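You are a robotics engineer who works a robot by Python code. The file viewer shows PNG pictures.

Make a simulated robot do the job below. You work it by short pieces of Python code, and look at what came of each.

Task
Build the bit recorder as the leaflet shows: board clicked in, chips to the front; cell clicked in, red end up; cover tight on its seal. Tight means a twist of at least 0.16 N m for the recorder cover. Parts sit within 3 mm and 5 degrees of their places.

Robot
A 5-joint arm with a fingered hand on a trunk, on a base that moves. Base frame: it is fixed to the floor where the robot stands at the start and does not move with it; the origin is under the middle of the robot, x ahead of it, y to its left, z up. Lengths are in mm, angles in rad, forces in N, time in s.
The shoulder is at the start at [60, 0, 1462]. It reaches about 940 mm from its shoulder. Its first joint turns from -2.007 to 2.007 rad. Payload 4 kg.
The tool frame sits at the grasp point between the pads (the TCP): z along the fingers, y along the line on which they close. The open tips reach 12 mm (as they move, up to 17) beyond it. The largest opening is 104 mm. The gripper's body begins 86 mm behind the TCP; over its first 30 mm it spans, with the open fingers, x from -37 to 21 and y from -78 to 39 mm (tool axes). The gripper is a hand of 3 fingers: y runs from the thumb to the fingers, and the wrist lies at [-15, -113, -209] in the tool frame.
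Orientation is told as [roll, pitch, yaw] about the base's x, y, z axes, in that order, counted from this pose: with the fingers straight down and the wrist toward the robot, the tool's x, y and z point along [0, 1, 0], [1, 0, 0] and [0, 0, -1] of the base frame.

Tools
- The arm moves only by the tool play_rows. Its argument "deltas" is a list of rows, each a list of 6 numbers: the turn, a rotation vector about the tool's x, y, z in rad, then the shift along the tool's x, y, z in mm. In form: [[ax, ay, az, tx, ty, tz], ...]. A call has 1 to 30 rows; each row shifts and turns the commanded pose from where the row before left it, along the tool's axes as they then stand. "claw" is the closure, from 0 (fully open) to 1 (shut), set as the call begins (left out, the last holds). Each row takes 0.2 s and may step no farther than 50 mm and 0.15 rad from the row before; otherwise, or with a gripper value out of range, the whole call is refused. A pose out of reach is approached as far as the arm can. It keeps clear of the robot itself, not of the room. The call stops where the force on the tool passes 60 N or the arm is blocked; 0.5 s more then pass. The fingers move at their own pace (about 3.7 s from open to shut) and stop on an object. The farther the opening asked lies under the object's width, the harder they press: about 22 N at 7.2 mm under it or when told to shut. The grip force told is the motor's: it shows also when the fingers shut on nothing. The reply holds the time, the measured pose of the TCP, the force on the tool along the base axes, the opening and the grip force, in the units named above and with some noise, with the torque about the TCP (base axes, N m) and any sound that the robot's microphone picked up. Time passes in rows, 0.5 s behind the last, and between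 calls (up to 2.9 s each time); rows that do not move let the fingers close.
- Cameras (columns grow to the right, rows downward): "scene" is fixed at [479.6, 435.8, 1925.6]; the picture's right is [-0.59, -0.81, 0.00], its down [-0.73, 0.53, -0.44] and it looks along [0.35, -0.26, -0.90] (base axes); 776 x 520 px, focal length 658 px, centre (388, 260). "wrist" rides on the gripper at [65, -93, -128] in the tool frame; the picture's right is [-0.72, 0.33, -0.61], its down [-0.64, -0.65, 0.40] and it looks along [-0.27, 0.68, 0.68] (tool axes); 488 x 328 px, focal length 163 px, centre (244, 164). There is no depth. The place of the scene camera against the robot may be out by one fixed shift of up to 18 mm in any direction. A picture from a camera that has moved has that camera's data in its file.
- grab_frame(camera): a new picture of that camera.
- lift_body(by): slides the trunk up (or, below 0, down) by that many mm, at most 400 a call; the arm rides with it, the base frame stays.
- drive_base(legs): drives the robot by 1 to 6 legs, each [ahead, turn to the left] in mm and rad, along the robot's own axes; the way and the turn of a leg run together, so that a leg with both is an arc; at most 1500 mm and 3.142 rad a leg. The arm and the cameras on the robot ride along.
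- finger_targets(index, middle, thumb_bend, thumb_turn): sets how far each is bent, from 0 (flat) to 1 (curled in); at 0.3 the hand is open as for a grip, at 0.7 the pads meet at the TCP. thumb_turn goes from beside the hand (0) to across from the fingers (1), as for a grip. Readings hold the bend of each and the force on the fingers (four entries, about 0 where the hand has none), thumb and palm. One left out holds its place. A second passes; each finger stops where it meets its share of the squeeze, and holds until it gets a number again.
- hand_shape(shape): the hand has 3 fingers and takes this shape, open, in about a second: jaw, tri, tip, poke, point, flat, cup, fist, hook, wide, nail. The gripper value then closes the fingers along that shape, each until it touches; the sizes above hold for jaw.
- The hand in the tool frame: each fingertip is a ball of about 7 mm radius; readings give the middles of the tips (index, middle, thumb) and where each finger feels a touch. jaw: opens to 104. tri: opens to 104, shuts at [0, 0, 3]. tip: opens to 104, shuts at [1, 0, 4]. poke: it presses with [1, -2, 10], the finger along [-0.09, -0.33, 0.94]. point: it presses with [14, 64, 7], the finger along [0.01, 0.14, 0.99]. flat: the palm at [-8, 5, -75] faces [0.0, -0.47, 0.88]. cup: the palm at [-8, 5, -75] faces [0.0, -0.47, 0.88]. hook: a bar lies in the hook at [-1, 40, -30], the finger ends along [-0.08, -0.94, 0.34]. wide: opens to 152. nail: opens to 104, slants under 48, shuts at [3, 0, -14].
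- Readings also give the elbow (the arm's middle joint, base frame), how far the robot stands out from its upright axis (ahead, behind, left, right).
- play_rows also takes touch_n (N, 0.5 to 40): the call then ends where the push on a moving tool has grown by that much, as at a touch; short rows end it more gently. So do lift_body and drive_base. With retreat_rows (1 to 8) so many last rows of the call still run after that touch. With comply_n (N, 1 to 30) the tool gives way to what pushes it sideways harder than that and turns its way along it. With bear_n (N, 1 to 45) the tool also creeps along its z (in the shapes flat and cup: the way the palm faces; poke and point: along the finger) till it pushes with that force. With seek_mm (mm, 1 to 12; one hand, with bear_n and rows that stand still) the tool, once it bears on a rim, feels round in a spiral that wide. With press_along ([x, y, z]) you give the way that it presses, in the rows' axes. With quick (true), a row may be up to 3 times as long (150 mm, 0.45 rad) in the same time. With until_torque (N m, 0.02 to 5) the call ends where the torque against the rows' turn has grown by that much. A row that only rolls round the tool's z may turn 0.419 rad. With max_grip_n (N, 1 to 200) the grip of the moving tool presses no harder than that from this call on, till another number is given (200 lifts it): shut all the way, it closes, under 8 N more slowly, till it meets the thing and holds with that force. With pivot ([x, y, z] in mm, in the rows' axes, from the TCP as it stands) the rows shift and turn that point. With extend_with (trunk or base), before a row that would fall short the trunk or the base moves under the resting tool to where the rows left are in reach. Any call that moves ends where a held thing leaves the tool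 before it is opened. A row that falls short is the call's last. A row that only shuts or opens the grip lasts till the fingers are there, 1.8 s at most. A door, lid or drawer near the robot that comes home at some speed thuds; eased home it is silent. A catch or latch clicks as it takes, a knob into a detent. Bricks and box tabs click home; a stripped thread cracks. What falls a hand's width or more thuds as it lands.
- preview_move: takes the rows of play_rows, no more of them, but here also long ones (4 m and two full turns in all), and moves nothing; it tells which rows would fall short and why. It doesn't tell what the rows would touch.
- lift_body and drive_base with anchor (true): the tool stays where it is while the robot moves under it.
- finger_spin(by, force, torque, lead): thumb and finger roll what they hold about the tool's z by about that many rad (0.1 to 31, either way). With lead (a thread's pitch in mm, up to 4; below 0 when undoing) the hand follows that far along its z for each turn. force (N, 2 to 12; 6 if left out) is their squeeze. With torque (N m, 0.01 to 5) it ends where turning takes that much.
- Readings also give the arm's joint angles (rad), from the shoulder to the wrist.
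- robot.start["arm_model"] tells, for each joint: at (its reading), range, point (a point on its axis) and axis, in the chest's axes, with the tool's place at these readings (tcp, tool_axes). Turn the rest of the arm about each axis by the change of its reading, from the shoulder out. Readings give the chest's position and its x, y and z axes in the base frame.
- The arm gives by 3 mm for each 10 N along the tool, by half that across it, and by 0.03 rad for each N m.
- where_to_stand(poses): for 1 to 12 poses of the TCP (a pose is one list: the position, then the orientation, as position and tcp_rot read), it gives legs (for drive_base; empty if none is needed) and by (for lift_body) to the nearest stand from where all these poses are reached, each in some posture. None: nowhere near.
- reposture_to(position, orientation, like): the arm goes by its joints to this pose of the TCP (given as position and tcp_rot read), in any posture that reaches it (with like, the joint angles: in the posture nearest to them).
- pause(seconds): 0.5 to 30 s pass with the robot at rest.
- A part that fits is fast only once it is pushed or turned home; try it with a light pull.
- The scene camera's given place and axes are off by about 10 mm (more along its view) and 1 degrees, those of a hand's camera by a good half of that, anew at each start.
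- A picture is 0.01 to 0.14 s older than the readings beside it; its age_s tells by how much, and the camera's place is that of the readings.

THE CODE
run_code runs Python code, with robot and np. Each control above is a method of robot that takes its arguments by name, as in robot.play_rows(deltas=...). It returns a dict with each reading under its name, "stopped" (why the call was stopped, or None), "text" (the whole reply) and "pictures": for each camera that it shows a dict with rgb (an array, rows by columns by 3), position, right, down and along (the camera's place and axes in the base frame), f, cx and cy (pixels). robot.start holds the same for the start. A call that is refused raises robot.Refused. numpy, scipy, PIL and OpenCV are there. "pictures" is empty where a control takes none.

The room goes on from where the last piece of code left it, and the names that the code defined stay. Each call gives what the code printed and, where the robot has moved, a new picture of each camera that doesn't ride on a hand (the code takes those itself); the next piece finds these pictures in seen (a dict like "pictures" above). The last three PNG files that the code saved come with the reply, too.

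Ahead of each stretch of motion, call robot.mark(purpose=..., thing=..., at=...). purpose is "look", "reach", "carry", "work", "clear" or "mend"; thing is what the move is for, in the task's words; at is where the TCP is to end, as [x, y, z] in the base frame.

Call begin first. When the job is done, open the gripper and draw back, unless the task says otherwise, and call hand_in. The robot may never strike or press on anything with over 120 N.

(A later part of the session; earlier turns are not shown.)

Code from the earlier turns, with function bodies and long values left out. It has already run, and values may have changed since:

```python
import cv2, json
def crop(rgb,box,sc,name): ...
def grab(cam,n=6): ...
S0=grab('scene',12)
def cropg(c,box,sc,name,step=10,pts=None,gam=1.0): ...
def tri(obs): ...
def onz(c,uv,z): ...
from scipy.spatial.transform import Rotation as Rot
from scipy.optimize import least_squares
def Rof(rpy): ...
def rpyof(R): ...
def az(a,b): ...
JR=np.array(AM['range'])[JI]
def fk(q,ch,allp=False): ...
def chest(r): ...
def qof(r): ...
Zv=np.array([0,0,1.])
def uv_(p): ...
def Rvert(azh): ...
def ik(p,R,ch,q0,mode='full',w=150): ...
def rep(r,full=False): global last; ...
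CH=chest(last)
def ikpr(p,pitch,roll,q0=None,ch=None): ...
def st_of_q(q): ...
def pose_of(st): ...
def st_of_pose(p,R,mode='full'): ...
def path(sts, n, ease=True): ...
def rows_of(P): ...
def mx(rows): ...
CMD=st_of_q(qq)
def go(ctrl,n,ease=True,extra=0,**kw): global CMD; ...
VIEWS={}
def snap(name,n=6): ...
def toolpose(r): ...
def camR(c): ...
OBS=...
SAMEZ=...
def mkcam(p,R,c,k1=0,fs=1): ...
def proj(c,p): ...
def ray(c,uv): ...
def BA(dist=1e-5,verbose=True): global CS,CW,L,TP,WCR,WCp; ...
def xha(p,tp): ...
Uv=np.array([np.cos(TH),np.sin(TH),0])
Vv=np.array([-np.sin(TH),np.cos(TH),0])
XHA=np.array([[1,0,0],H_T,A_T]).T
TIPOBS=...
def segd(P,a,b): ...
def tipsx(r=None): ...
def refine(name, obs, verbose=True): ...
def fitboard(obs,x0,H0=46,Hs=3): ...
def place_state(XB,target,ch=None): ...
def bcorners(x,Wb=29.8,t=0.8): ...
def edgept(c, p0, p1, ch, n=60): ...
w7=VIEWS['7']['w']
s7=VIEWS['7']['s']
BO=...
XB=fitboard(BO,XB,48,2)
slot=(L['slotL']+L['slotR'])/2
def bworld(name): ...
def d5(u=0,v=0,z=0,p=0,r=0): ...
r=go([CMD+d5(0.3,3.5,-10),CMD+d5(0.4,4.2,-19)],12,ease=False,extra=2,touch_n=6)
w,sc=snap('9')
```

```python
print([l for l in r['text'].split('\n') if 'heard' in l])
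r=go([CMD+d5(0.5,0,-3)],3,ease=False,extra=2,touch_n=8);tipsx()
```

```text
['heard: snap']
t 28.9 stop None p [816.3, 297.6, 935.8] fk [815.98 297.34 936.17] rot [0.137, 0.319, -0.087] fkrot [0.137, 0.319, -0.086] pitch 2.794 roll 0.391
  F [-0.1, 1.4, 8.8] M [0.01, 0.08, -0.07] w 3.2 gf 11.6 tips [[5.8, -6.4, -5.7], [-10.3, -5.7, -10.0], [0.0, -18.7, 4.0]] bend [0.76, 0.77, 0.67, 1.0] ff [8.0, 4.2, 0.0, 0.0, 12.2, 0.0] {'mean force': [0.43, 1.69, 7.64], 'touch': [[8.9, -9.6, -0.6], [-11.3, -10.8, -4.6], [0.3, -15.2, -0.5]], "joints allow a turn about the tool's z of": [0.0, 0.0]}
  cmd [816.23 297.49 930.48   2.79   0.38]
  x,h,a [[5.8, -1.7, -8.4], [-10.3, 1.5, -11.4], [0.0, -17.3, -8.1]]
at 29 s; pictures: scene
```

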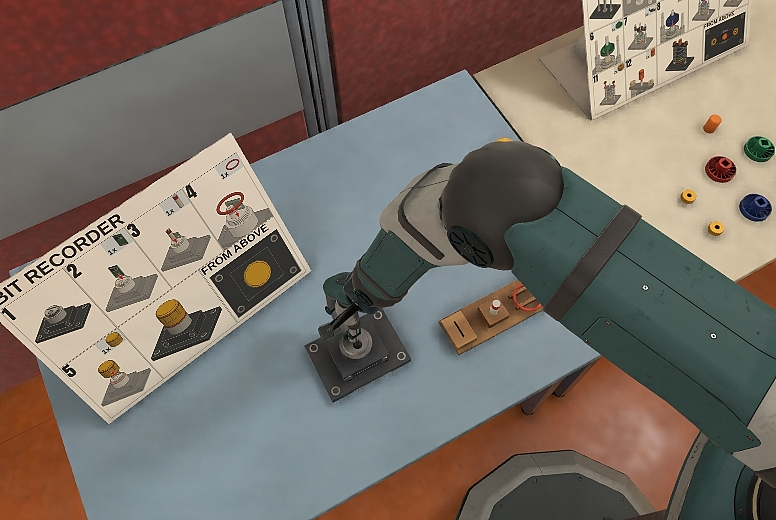

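```python
wA=grab('wrist')
r=go([CMD+d5(0,0,8.5)],5,ease=False,extra=2);tipsx()
w,sc=snap('9')
cropg(wA,(205,170,265,225),14,'a.png',gam=0.8,step=5)
cropg(w,(205,170,265,225),14,'b.png',gam=0.8,step=5)
```

```text
t 30.4 stop None p [815.8, 297.6, 939.1] fk [815.43 295.82 937.45] rot [0.137, 0.319, -0.086] fkrot [0.137, 0.318, -0.088] pitch 2.792 roll 0.391
  F [0.0, 3.1, -6.9] M [-0.07, -0.06, -0.03] w 2.4 gf 10.9 tips [[7.1, -5.0, -6.3], [-10.0, -3.7, -8.3], [0.1, -17.9, 4.5]] bend [0.76, 0.76, 0.66, 1.0] ff [6.4, 4.5, 0.0, 0.1, 11.0, 0.0] {'mean force': [-0.03, 3.8, -6.22], 'touch': [[9.3, -8.7, 0.2], [-9.8, -9.9, -1.1], [0.5, -13.5, 0.6]], "joints allow a turn about the tool's z of": [0.0, 0.0]}
  cmd [816.23 297.49 938.98   2.79   0.38]
  x,h,a [[7.1, -0.2, -8.0], [-10.0, 2.0, -8.9], [0.1, -17.0, -7.2]]
at 30 s; pictures: scene, a.png, b.png
```

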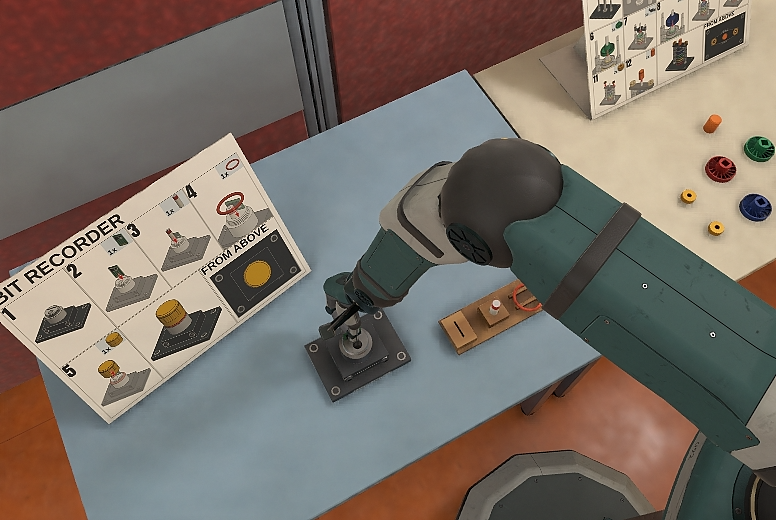

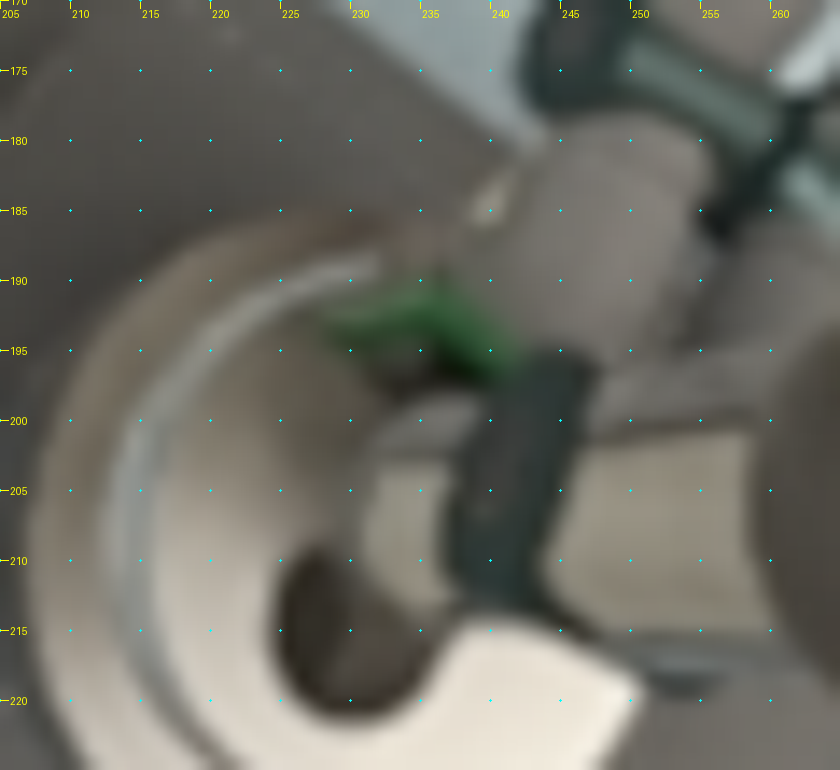

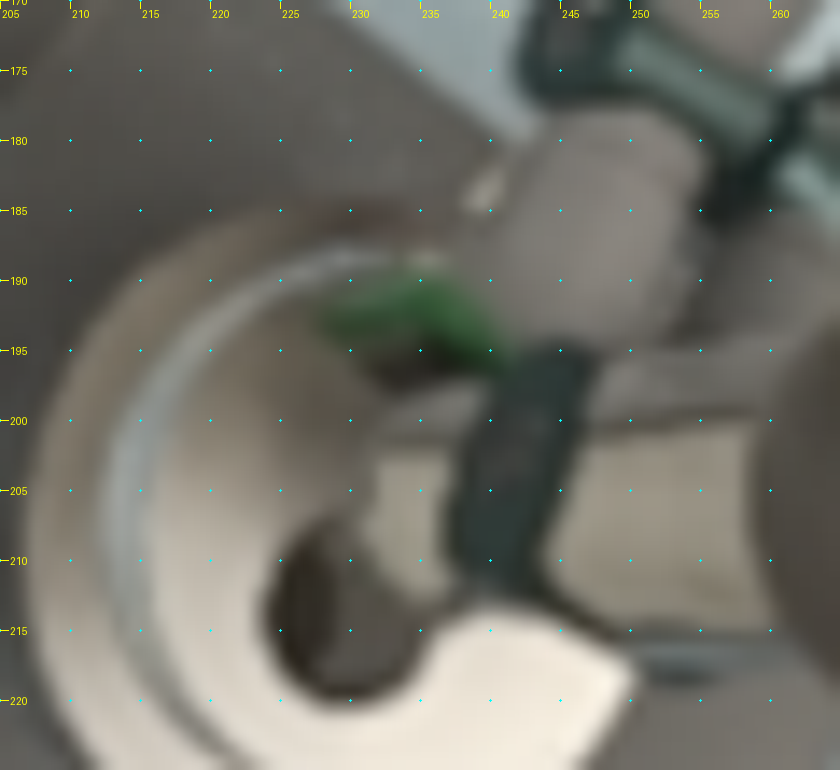

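```python
def down_state(target,tool_pt=(0,0,0),ch=None,axis=(0,0,1)):
    # state with the given tool axis straight down and the tool point at target
    ch=ch or CH;tool_pt=np.array(tool_pt,float);axis=np.array(axis,float);axis/=np.linalg.norm(axis)
    def f(q):
        p,R=fk(q,ch);return np.r_[p+R@tool_pt-target,200*(R@axis+Zv)]
    r_=least_squares(f,np.array([0.5,1.4,1.6,-0.5,0.]),bounds=(JR[:,0],JR[:,1]));assert r_.cost<0.01,r_.fun
    q=r_.x;return np.r_[fk(q,ch)[0],q[1:4].sum(),q[4]]
OFF=np.array([-0.2,-0.8,1.2])
robot.mark(purpose='clear',thing='board',at=(CMD+d5(0,0,30))[:3].tolist())
r=rep(robot.play_rows(deltas=[[0]*6],claw=0.68));tipsx()
assert max(r['finger forces'])<1.5
goal=down_state(L['celltop']-OFF,(-2,0.5,-1.8));print(goal)
c1=CMD+d5(0,0,55);c1[3]-=0.03
c2=goal+d5(0,0,65)
robot.mark(purpose='reach',thing='cell',at=goal[:3].tolist())
r=go([c1,c2,goal],20)
w,sc=snap('10')
cropg(w,(130,100,330,290),6,'a.png',gam=0.8)
cropg(sc,(325,310,390,370),14,'b.png',gam=0.8,step=5)
cropg(sc,(460,270,540,340),13,'c.png',gam=0.8,step=5)
```

```text
t 31.8 stop None p [817.2, 296.2, 941.4] fk [816.39 298.06 940.22] rot [0.137, 0.316, -0.081] fkrot [0.136, 0.316, -0.08] pitch 2.791 roll 0.384
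  F [0.6, -0.1, 0.5] M [0.0, 0.0, 0.01] w 32.9 gf 0.1 tips [[7.0, 22.9, 3.5], [-10.1, 23.1, 3.6], [0.0, -25.0, 2.2]] bend [0.58, 0.58, 0.57, 1.0] ff [0.0, 0.1, 0.0, 0.0, 0.0, 0.1] {'mean force': [-0.33, 0.96, -1.76], "joints allow a turn about the tool's z of": [0.0, 0.0]}
  x,h,a [[7.0, 16.2, 16.6], [-10.1, 16.3, 16.8], [0.0, -21.3, -13.3]]
[714.77  68.79 901.52   2.5    0.  ]
t 36.1 stop None p [714.3, 68.9, 904.2] fk [715.33  69.55 902.98] rot [0.002, 0.001, -0.224] fkrot [0.002, 0.0, -0.224] pitch 2.496 roll 0.003
  F [0.8, 0.0, 0.3] M [0.05, -0.01, 0.01] w 33.3 gf 0.0 tips [[6.0, 22.6, 3.7], [-10.1, 23.1, 3.6], [0.0, -25.0, 2.2]] bend [0.58, 0.58, 0.57, 1.0] ff [0.1, 0.0, 0.0, 0.0, 0.0, 0.0] {"joints allow a turn about the tool's z of": [0.0, 0.0]}
  cmd [714.77  68.79 901.52   2.5    0.  ]
at 36 s; pictures: scene, a.png, b.png, c.png
```

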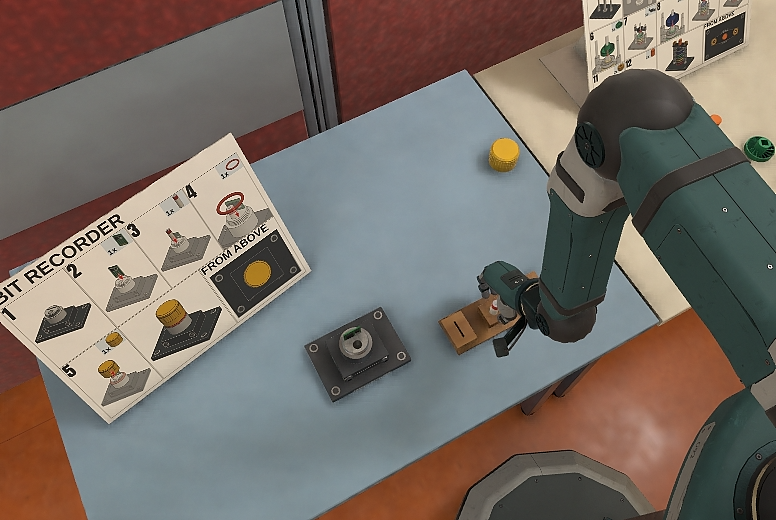

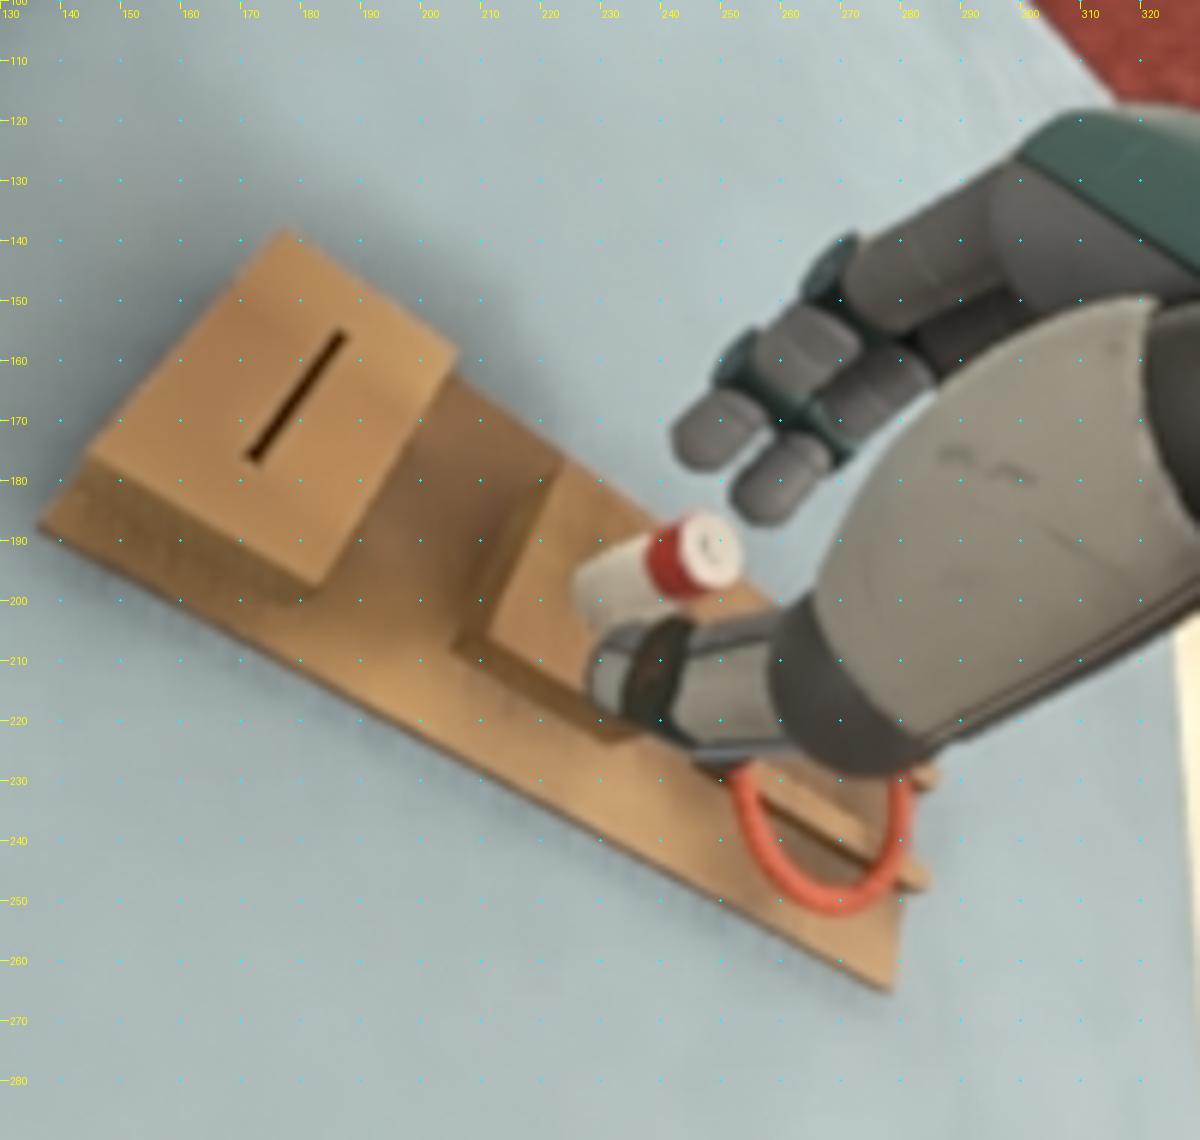

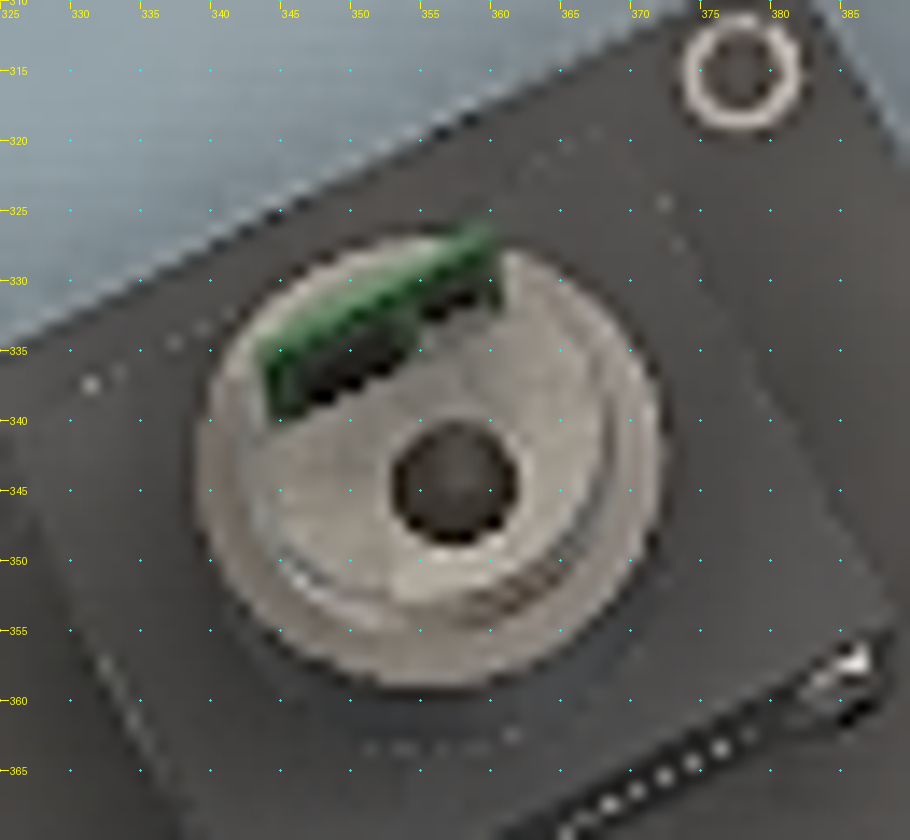

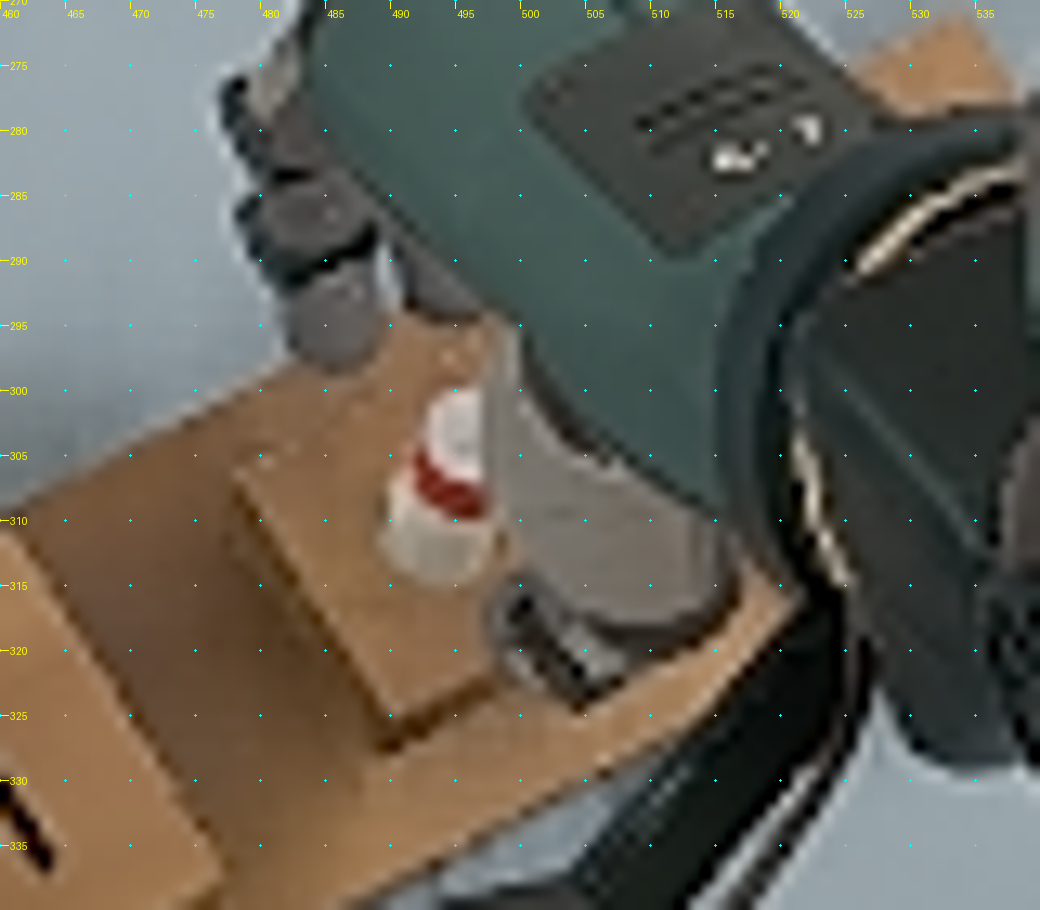

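```python
VIEWS.pop('9',None)
for n,uv in {'hBL':(177.5,137.5),'hBR':(206.7,158.3),'hFL':(144.7,175),'hFR':(183,197.7),'tFLb':(135.5,188),'cBL':(223.7,177),'celltop':(248.4,191.8)}.items(): OBS[n]['10']=uv
OBS['cFL']={'S':(490.5,325),'10':(211.3,206)};SAMEZ.append(['cBL','cFL'])
OBS['railFR']={'S':(549.5,291.3),'10':(285.3,246.5),'4':(303,90.5),'2':(294.3,109)}
TIPOBS+=[('10','w',0,(247.7,173)),('10','w',1,(257.7,182)),('10','s',0,(485.7,294.7))]
BA(verbose=False)
def intool(p,name): return TP[name][1].T@(np.asarray(p)-TP[name][0])
print('cell in tool',intool(L['celltop'],'10'),'off',TP['10'][0]-CMD[:3])
for n in('celltop','ring','tFR','tBR','railFR','hole','slotL','slotR','cBL','tFLb'): print(n,L[n])
slot=(L['slotL']+L['slotR'])/2
for uvp in[(343.3,334.7),(360,326.3)]:
    o,d=ray(CS,uvp);print('board top',uv_(o+d*((slot-o)@Uv)/(d@Uv)-slot))
c=CW['10'];print('cell dia',np.linalg.norm(onz(c,(247,185.2),904.5)-onz(c,(249.8,198.3),904.5)))
```

```text
cost 60.81571290147551 x [-3.72  5.49 10.21 17.31 -8.71 -2.24  2.89 -7.66  1.58  9.01 -5.33  1.42  0.   -0.  ]
[[ 1.73  0.09  0.01 -0.18  0.34  0.61]
 [ 0.11  0.39  0.11 -0.11 -0.2   0.28]
 [-0.08  0.25 -0.5   0.45  0.21 -0.94]
 [-0.29  0.51 -0.39 -0.13 -0.09  0.81]
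 [-0.24 -0.88 -0.21 -0.13  0.06 -0.13]
 [-0.35  0.07  0.55 -0.23 -0.24 -0.55]
 [-0.23 -0.59  0.4  -0.24  0.23 -0.19]]
 res cBL 1 [-0.26 -0.89]
 res TFR 2 [1.42 0.69]
 res tip1 0s [0.95 0.54]
 res tip2 4w [-0.39 -1.21]
cell in tool [-2.22  0.7   0.15] off [-0.35 -0.26  2.68]
celltop [714.61  66.21 904.04]
ring [699.85  -0.32 865.97]
tFR [665.52 -37.62 854.59]
tBR [734.21 -47.58 854.54]
railFR [686.78 -36.06 867.31]
hole [788.49 298.54 924.04]
slotL [807.55 311.2  924.09]
slotR [803.33 280.97 924.09]
cBL [737.12  83.47 871.06]
tFLb [691.85 160.19 851.68]
board top [-0.   14.45 24.42]
board top [  0.   -15.22  23.97]
cell dia 14.219547603434533
at 36 s; pictures: none, as the robot has not moved
```

```python
r=go([CMD+d5(0,0,-2.5)],2,ease=False,extra=4,claw=1.0,max_grip_n=12)
w,sc=snap('11')
cropg(w,(200,150,290,235),12,'a.png',gam=0.8,step=5)
```

```text
t 37.8 stop None p [715.8, 69.6, 901.8] fk [715.74  69.43 901.49] rot [0.002, 0.001, -0.224] fkrot [0.002, -0.002, -0.224] pitch 2.494 roll 0.003
  F [0.1, 0.5, -0.3] M [0.02, 0.0, 0.01] w 7.3 gf 8.4 tips [[6.2, 11.1, 4.2], [-11.6, 9.1, 2.9], [-0.3, -10.9, 3.2]] bend [0.67, 0.69, 0.67, 1.0] ff [5.2, 3.5, 0.0, 0.1, 8.4, 0.1] {'mean force': [-0.05, -0.22, 0.43], 'touch': [[3.1, 7.1, 3.5], [-6.7, 5.2, 3.9], [0.1, -5.2, 3.5]], "joints allow a turn about the tool's z of": [0.0, 0.0]}
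  cmd [714.77  68.79 899.02   2.5    0.  ]
at 38 s; pictures: scene, a.png
```

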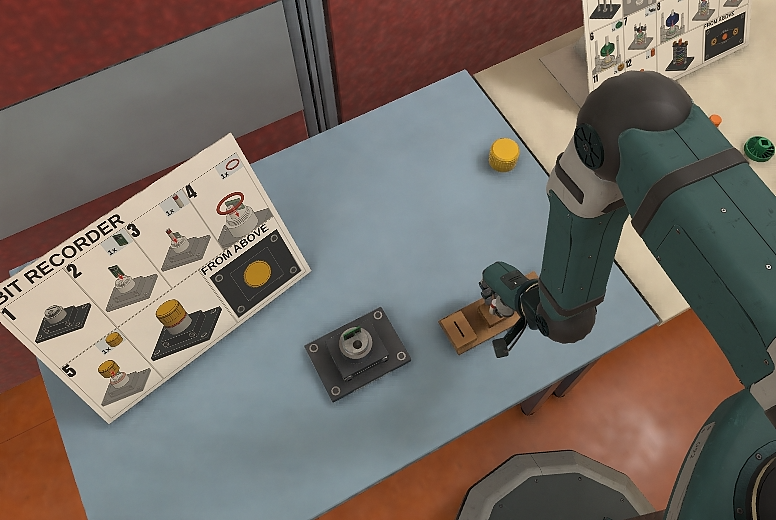

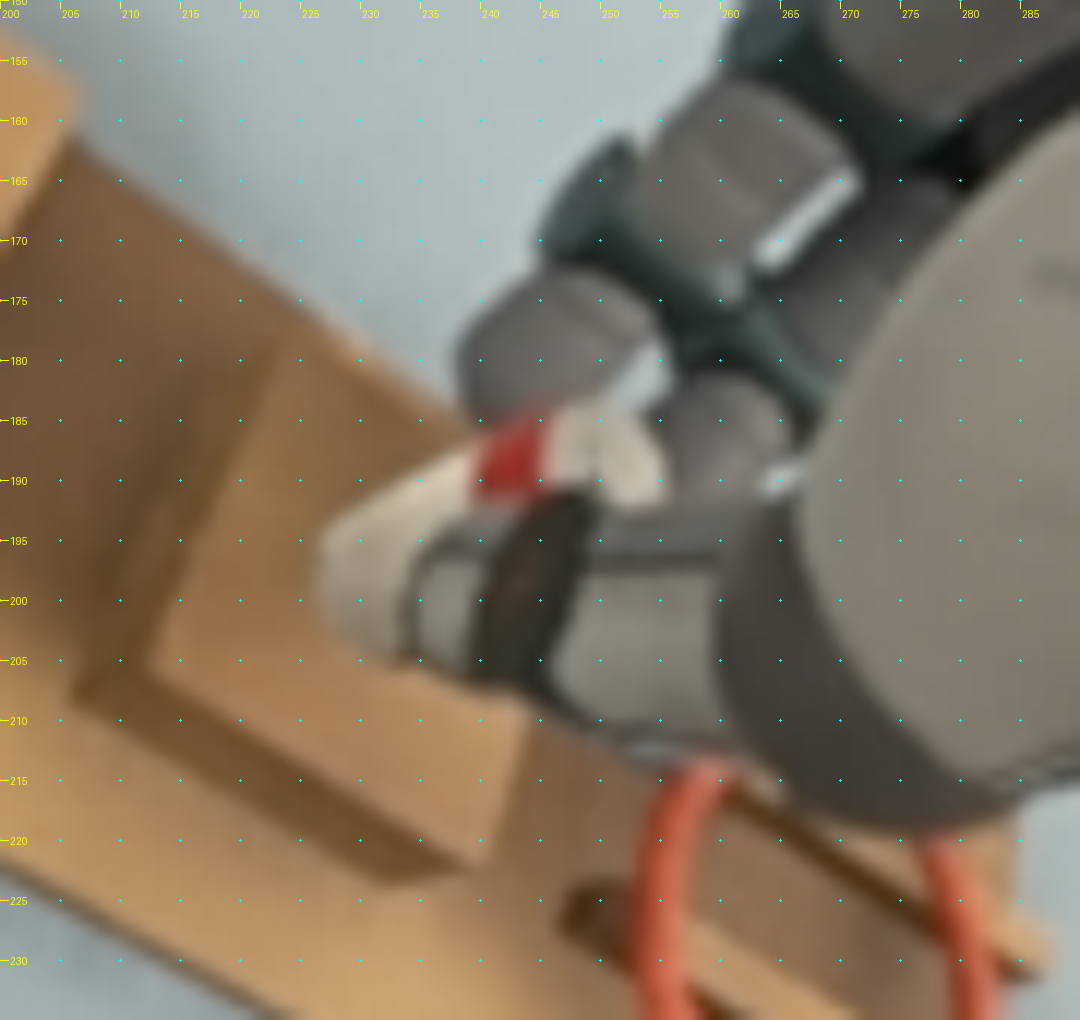

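```python
OFF=np.array([0,-0.3,2.5])
goal=down_state(L['hole']+[0,0,9]-OFF,(-2.5,1.5,47))
c0=CMD+d5(0,0,45)
c1=CMD+(goal-CMD)*0.03;c1[2]=goal[2]+22
c2=goal+d5(-2,-5,28)
for st in path([CMD,c0,c1,c2,goal],20)[::2]:
    p,R=pose_of(st);print(uv_(p+R@[-2.5,1.5,47]-L['hole']))
robot.mark(purpose='carry',thing='cell',at=goal[:3].tolist())
r=go([c0,c1,c2,goal],20)
w,sc=snap('12')
cropg(w,(110,130,300,290),6,'a.png',gam=0.8)
cropg(w,(190,165,270,235),15,'b.png',gam=0.9,step=5)
cropg(sc,(325,305,390,365),18,'c.png',gam=0.8,step=5)
```

```text
[ -40.38 -240.29  -72.02]
[ -40.37 -240.25  -62.91]
[ -40.26 -239.62  -36.35]
[ -39.54 -235.35    5.13]
[ -33.32 -197.48   24.17]
[ -26.26 -154.33   29.78]
[ -19.19 -110.82   31.68]
[-12.06 -67.29  30.99]
[ -5.19 -26.5   25.47]
[-1.   -3.6  14.13]
[-0.04  0.3   6.5 ]
t 42.1 stop None p [787.2, 300.4, 980.6] fk [787.13 301.21 978.78] rot [0.0, 0.001, 0.282] fkrot [-0.0, 0.0, 0.284] pitch 2.496 roll 0.000
  F [0.3, -0.3, -0.2] M [0.02, 0.04, -0.03] w 7.3 gf 8.4 tips [[5.9, 11.4, 2.7], [-11.6, 9.1, 2.9], [-0.3, -10.9, 3.2]] bend [0.68, 0.69, 0.67, 1.0] ff [4.2, 3.1, 0.0, 0.0, 7.4, 0.0] {'touch': [[3.0, 7.5, 2.5], [-7.7, 6.5, 4.6], [-0.9, -5.0, 2.6]], "joints allow a turn about the tool's z of": [0.0, 0.0]}
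  cmd [786.35 300.82 977.54   2.49   0.  ]
at 42 s; pictures: scene, a.png, b.png, c.png
```

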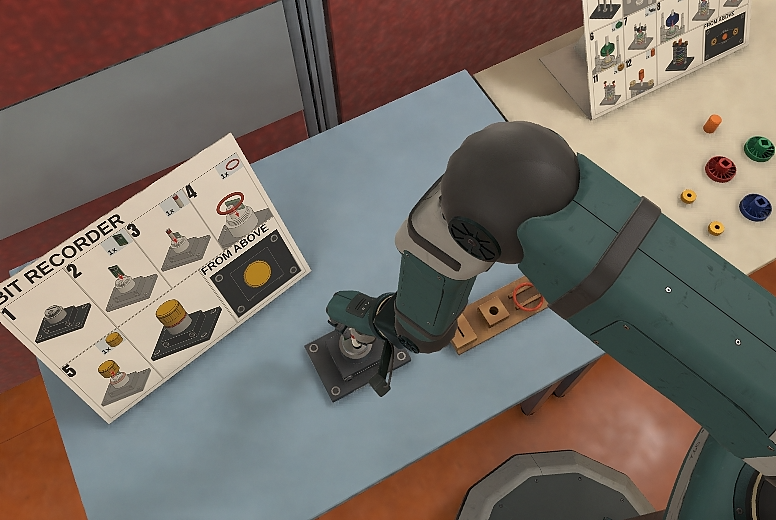

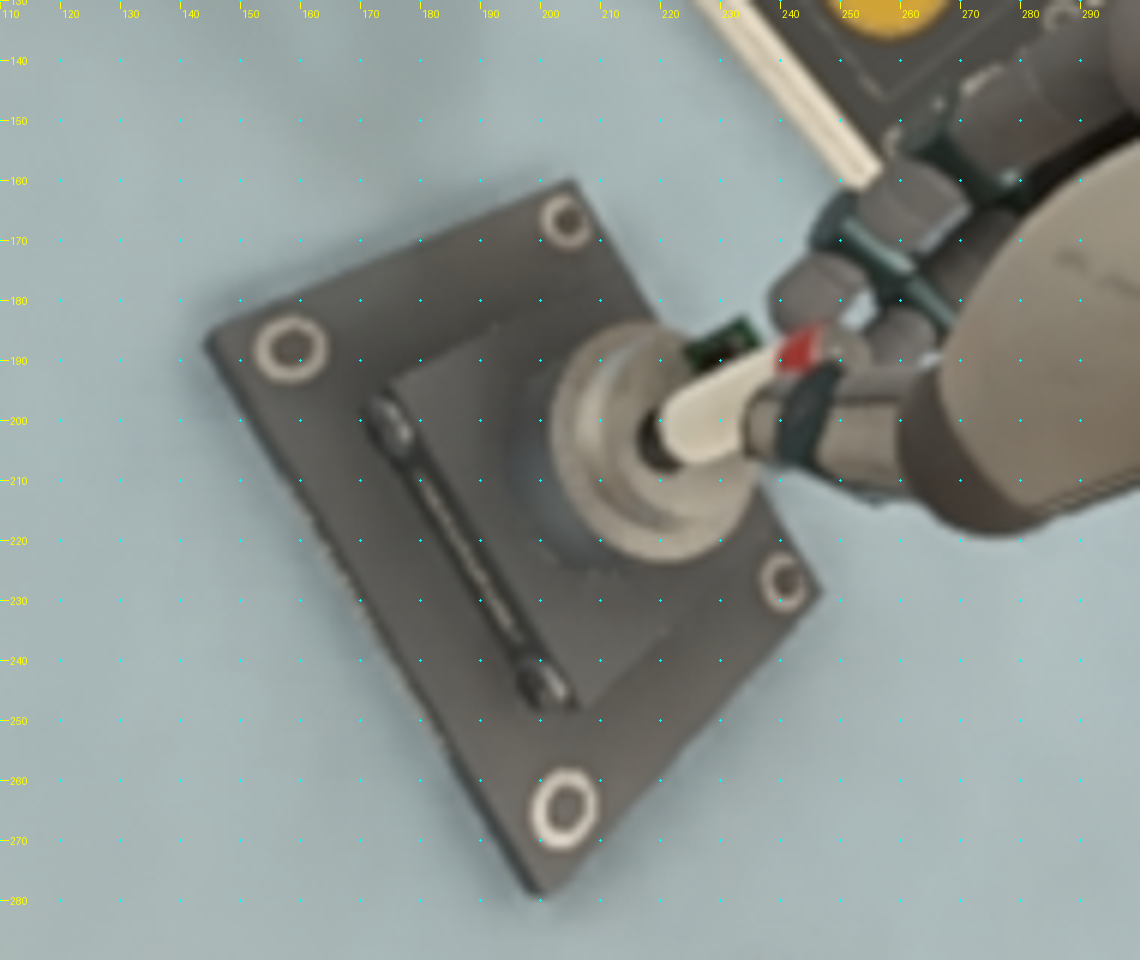

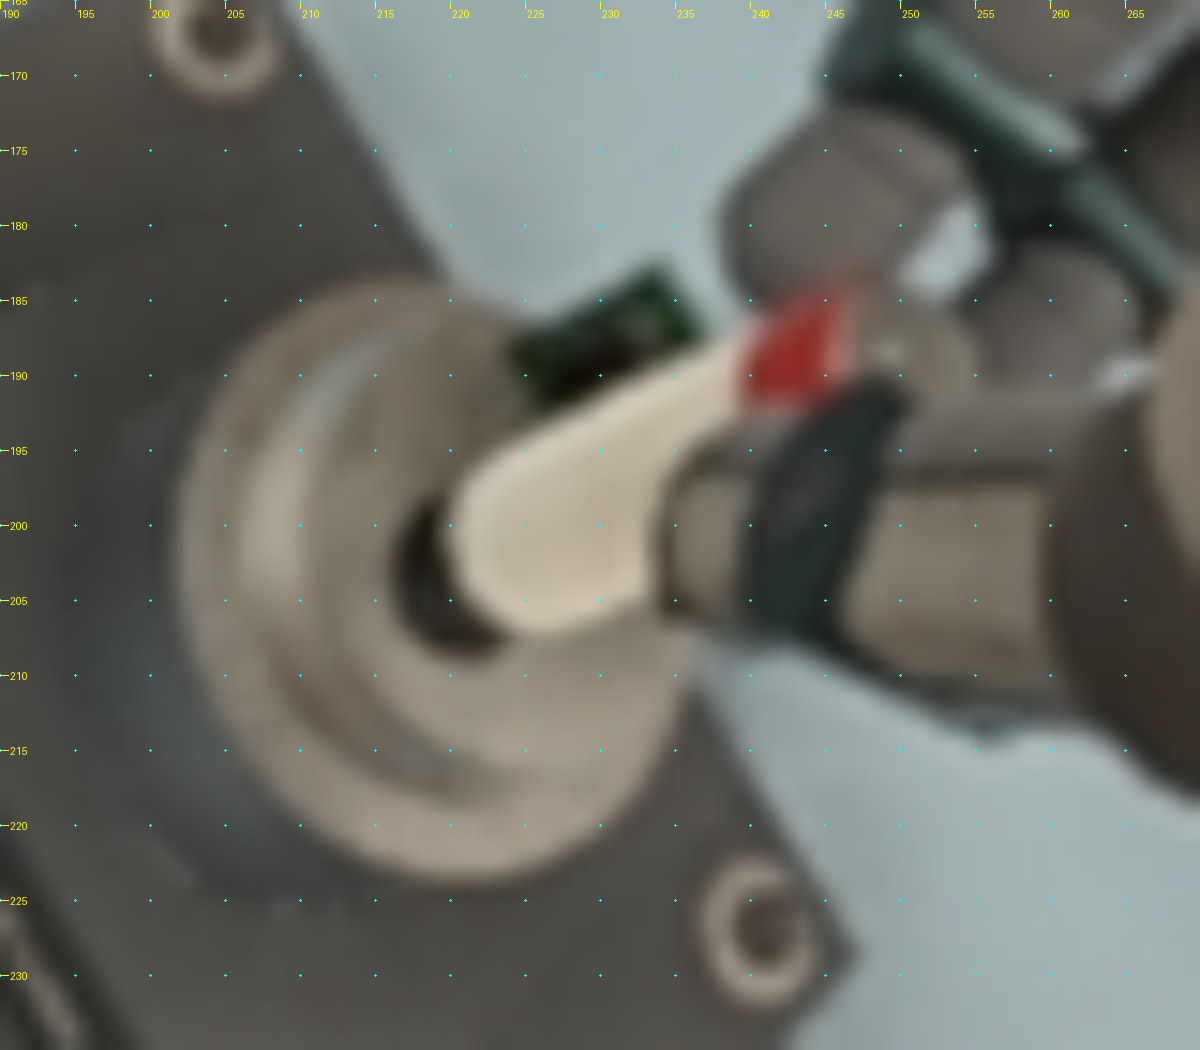

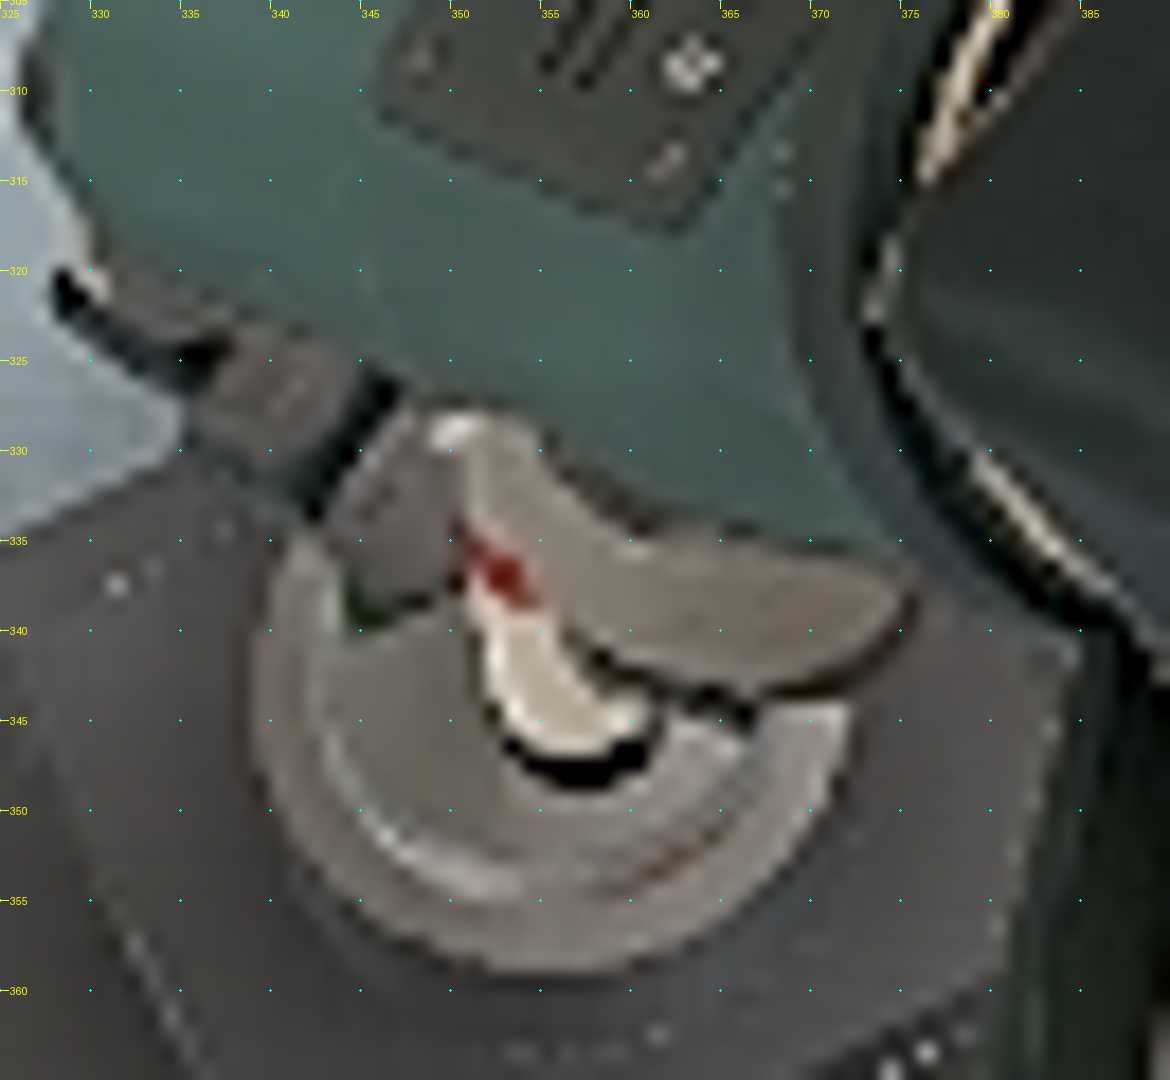

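```python
VIEWS.pop('11',None)
for n,uv in {'bBL':(204.4,166.9),'bFL':(158.5,188.1),'bFR':(204,264.7),'bBR':(240.6,227.1)}.items(): OBS[n]['12']=uv
BA(verbose=False)
def circ(cn,r_,n=200,nz=(0,0,1)):
    nz=np.array(nz,float);nz/=np.linalg.norm(nz);a=np.cross([0,1,0],nz);a/=np.linalg.norm(a);b=np.cross(nz,a)
    t=np.linspace(0,2*np.pi,n,endpoint=False);return np.asarray(cn)+r_*(np.outer(np.cos(t),a)+np.outer(np.sin(t),b))
def sdist(c,P3,pts):
    hull=cv2.convexHull(proj(c,P3).astype(np.float32))
    from scipy.spatial import ConvexHull
    eq=ConvexHull(proj(c,P3)).equations
    return (np.array(pts)@eq[:,:2].T+eq[:,2]).max(1)
def radial(c,cn,angs,r0,r1,ch=(1,1,1)):
    return [edgept(c,np.array(cn)+r0*np.array([np.cos(a),np.sin(a)]),np.array(cn)+r1*np.array([np.cos(a),np.sin(a)]),ch) for a in np.radians(angs)]
ew=radial(w,(225.5,201),[60,80,100,130,150,170,190,210,230,250],3.5,8)+[edgept(w,(x+1,y+2),(x-1,y-2),(1,1,1)) for x,y in[(227,193.2),(231,191),(234,189.5)]]
es=radial(sc,(356.5,342.5),[50,70,90,110,130,150,170],2.7,6)+[edgept(sc,(349.7,340.5),(353,340),(1,1,1))]
hw=radial(w,(221,203.5),[90,110,130,150,170,190,210],2.5,7.5)
print('hole res',sdist(CW['12'],circ(L['hole'],7.5),hw))
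tp=TP['12'];ctop=tp[0]+tp[1]@[-2.6,2.0,-2]
def f(x):
    P3=np.r_[circ(x[:3],x[3]),circ(ctop,x[3])]
    return np.r_[sdist(CW['12'],P3,ew)/.25,sdist(CS,P3,es)/.25,(x[3]-7.1)/0.2]
r_=least_squares(f,np.r_[L['hole']+[0,0,8],7]);print(r_.fun*.25,r_.x[3]);cb=r_.x[:3]
print('bottom-hole',uv_(cb-L['hole']),'top-hole',uv_(ctop-L['hole']),intool(cb,'12'),np.sqrt(np.diag(np.linalg.inv(r_.jac.T@r_.jac))))
print('tips',[uv_(tp[0]+tp[1]@np.array(t)-L['hole']) for t in last['fingertips']])
```

```text
cost 61.55047240289123 x [-3.97  5.7  10.27 17.16 -8.73 -1.85  2.84 -7.7   1.62  8.94 -5.52  0.97  0.   -0.  ]
[[ 1.65  0.08  0.01 -0.13  0.38  0.7 ]
 [-0.01  0.46 -0.01 -0.02 -0.06  0.31]
 [-0.12  0.33 -0.55  0.46  0.22 -1.01]
 [-0.34  0.57 -0.49 -0.18 -0.05  0.84]
 [-0.26 -0.83 -0.2  -0.12  0.06 -0.13]
 [-0.46  0.27  0.53 -0.19 -0.21 -0.59]
 [-0.25 -0.48  0.36 -0.22  0.23 -0.2 ]
 [ 0.37 -0.54  0.29 -0.22 -0.17  0.09]]
 res cBL 1 [-0.26 -0.88]
 res TFR 2 [1.43 0.68]
 res tip1 0s [0.95 0.55]
 res tip2 4w [-0.42 -1.23]
hole res [-0.53 -0.52 -0.48 -0.5  -0.63 -0.7  -0.7 ]
[ 0.16 -0.13 -0.15  0.09  0.13  0.07  0.2  -0.11 -0.16  0.1   0.46  0.68  0.6   0.03  0.03 -0.02 -0.12 -0.39 -0.49 -0.29 -0.46  0.43] 7.446057447797516
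bottom-hole [-0.87  0.57 13.17] top-hole [ 1.87 -0.24 58.36] [-0.73 -0.15 43.19] [0.47 0.19 0.84 0.1 ]
tips [array([ 6.99, 11.35, 53.65]), array([12.03, -5.56, 53.46]), array([-10.84,  -3.4 ,  53.17])]
at 42 s; pictures: none, as the robot has not moved
```

```python
hs=radial(S0,(357.4,344.5),range(0,360,20),2.5,7)
r2=least_squares(lambda x:sdist(CS,circ([x[0],x[1],924.05],x[2]),hs),np.r_[L['hole'][:2],7.5]);print('hole scene',r2.x,L['hole'])
def f(x):
    P3=np.r_[circ(x[:3],7),circ(ctop+[x[5],x[6],0],7)]
    return np.r_[(sdist(CW['12'],P3,ew)-x[3])/.2,(sdist(CS,P3,es)-x[4])/.25,(x[3]-0.4)/0.2,(x[4]-0.1)/0.2,x[5:7]/0.7]
r_=least_squares(f,np.r_[L['hole']+[0,0,8],0,0,0,0]);print(r_.fun*.25,r_.x[3:]);cb=r_.x[:3]
print('bottom-hole',uv_(cb-L['hole']),intool(cb,'12'),np.sqrt(np.diag(np.linalg.inv(r_.jac.T@r_.jac))))
cropg(sc,(345,332,370,355),40,'c.png',gam=0.8,step=5,pts=np.r_[proj(CS,circ(cb,7,40)),es])
cropg(w,(212,180,258,215),25,'b.png',gam=0.9,step=5,pts=np.r_[proj(CW['12'],circ(cb,7,40)),proj(CW['12'],circ(L['hole'],7.5,40)),proj(CW['12'],circ(ctop+[r_.x[5],r_.x[6],0],7,40)),ew])
```

```text
hole scene [788.04 298.42   7.32] [788.38 298.69 923.92]
[ 0.11 -0.26 -0.22  0.1   0.14  0.05  0.2  -0.21 -0.33 -0.09  0.2   0.29  0.06  0.04  0.03  0.02 -0.01 -0.16 -0.12  0.12 -0.25  0.04 -0.26  0.08  0.37] [ 0.43 -0.11  0.22  1.03]
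bottom-hole [-2.2   0.83 15.42] [ 0.06 -1.26 40.94] [0.57 0.22 0.97 0.09 0.12 0.68 0.4 ]
at 42 s; pictures: c.png, b.png
```

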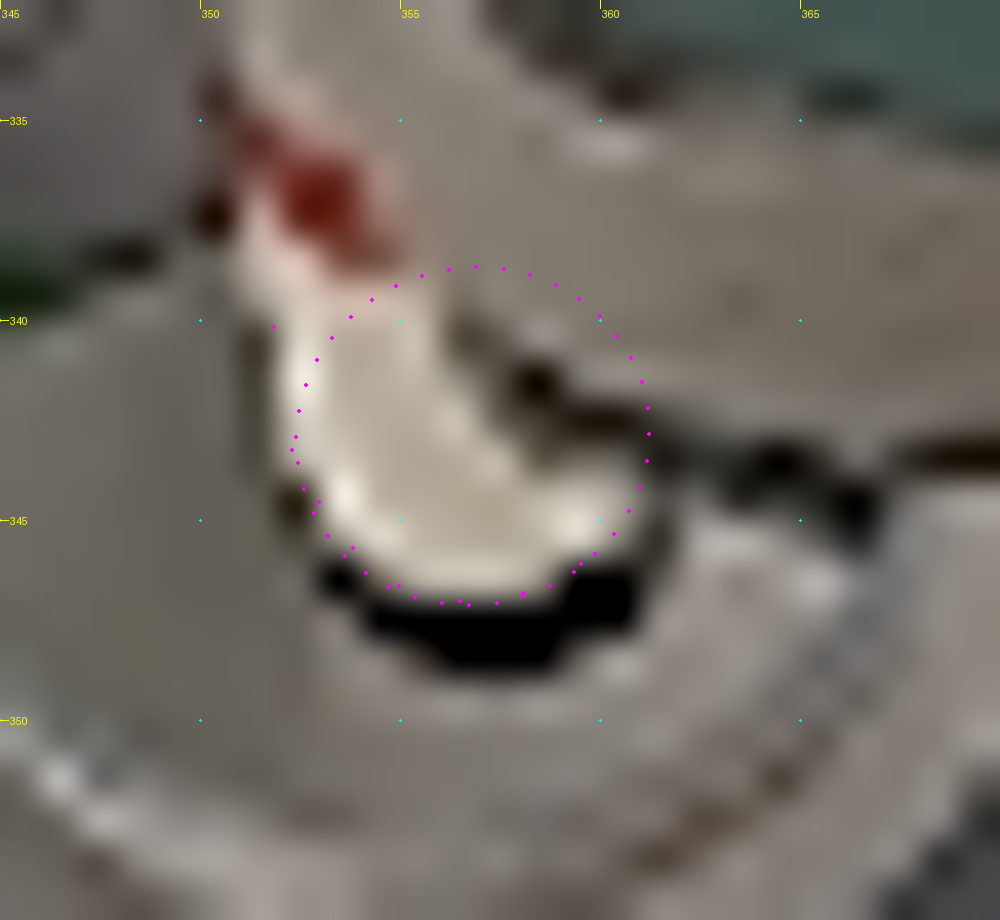

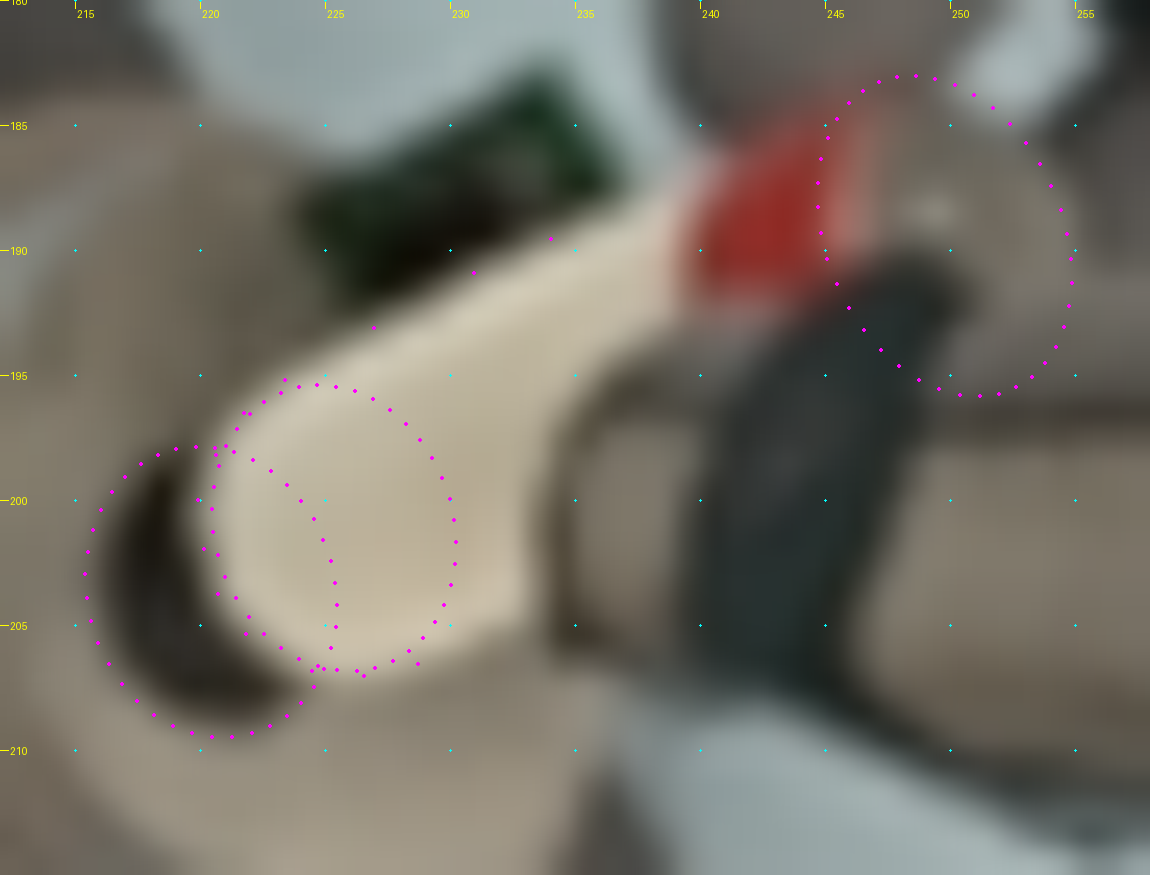

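```python
robot.mark(purpose='carry',thing='cell',at=(CMD+d5(0.2,-0.3,-20))[:3].tolist())
C12=CMD.copy()
r=go([CMD+d5(0.5,-0.35,-4),CMD+d5(0.5,-0.35,-13),CMD+d5(0.1,-0.3,-20)],14,ease=False,extra=2,touch_n=2)
w,sc=snap('13')
cropg(w,(200,165,280,235),15,'b.png',gam=0.9,step=5)
cropg(sc,(325,305,390,365),18,'c.png',gam=0.8,step=5)
```

```text
t 45.5 stop None p [787.2, 298.8, 960.1] fk [787.84 300.32 959.91] rot [0.0, -0.001, 0.282] fkrot [0.0, -0.004, 0.282] pitch 2.492 roll 0.000
  F [-0.1, 0.8, -0.1] M [0.01, 0.02, -0.04] w 7.3 gf 8.3 tips [[5.9, 11.4, 2.7], [-11.6, 9.1, 2.9], [-0.3, -10.9, 3.2]] bend [0.68, 0.69, 0.67, 1.0] ff [4.5, 3.2, 0.1, 0.1, 7.4, 0.0] {'mean force': [0.24, 0.13, 0.13], 'touch': [[2.1, 6.6, 3.2], [-8.0, 5.9, 4.3], [-0.7, -5.0, 2.6]], "joints allow a turn about the tool's z of": [0.0, 0.0]}
  cmd [786.41 300.51 957.54   2.49   0.  ]
at 46 s; pictures: scene, b.png, c.png
```

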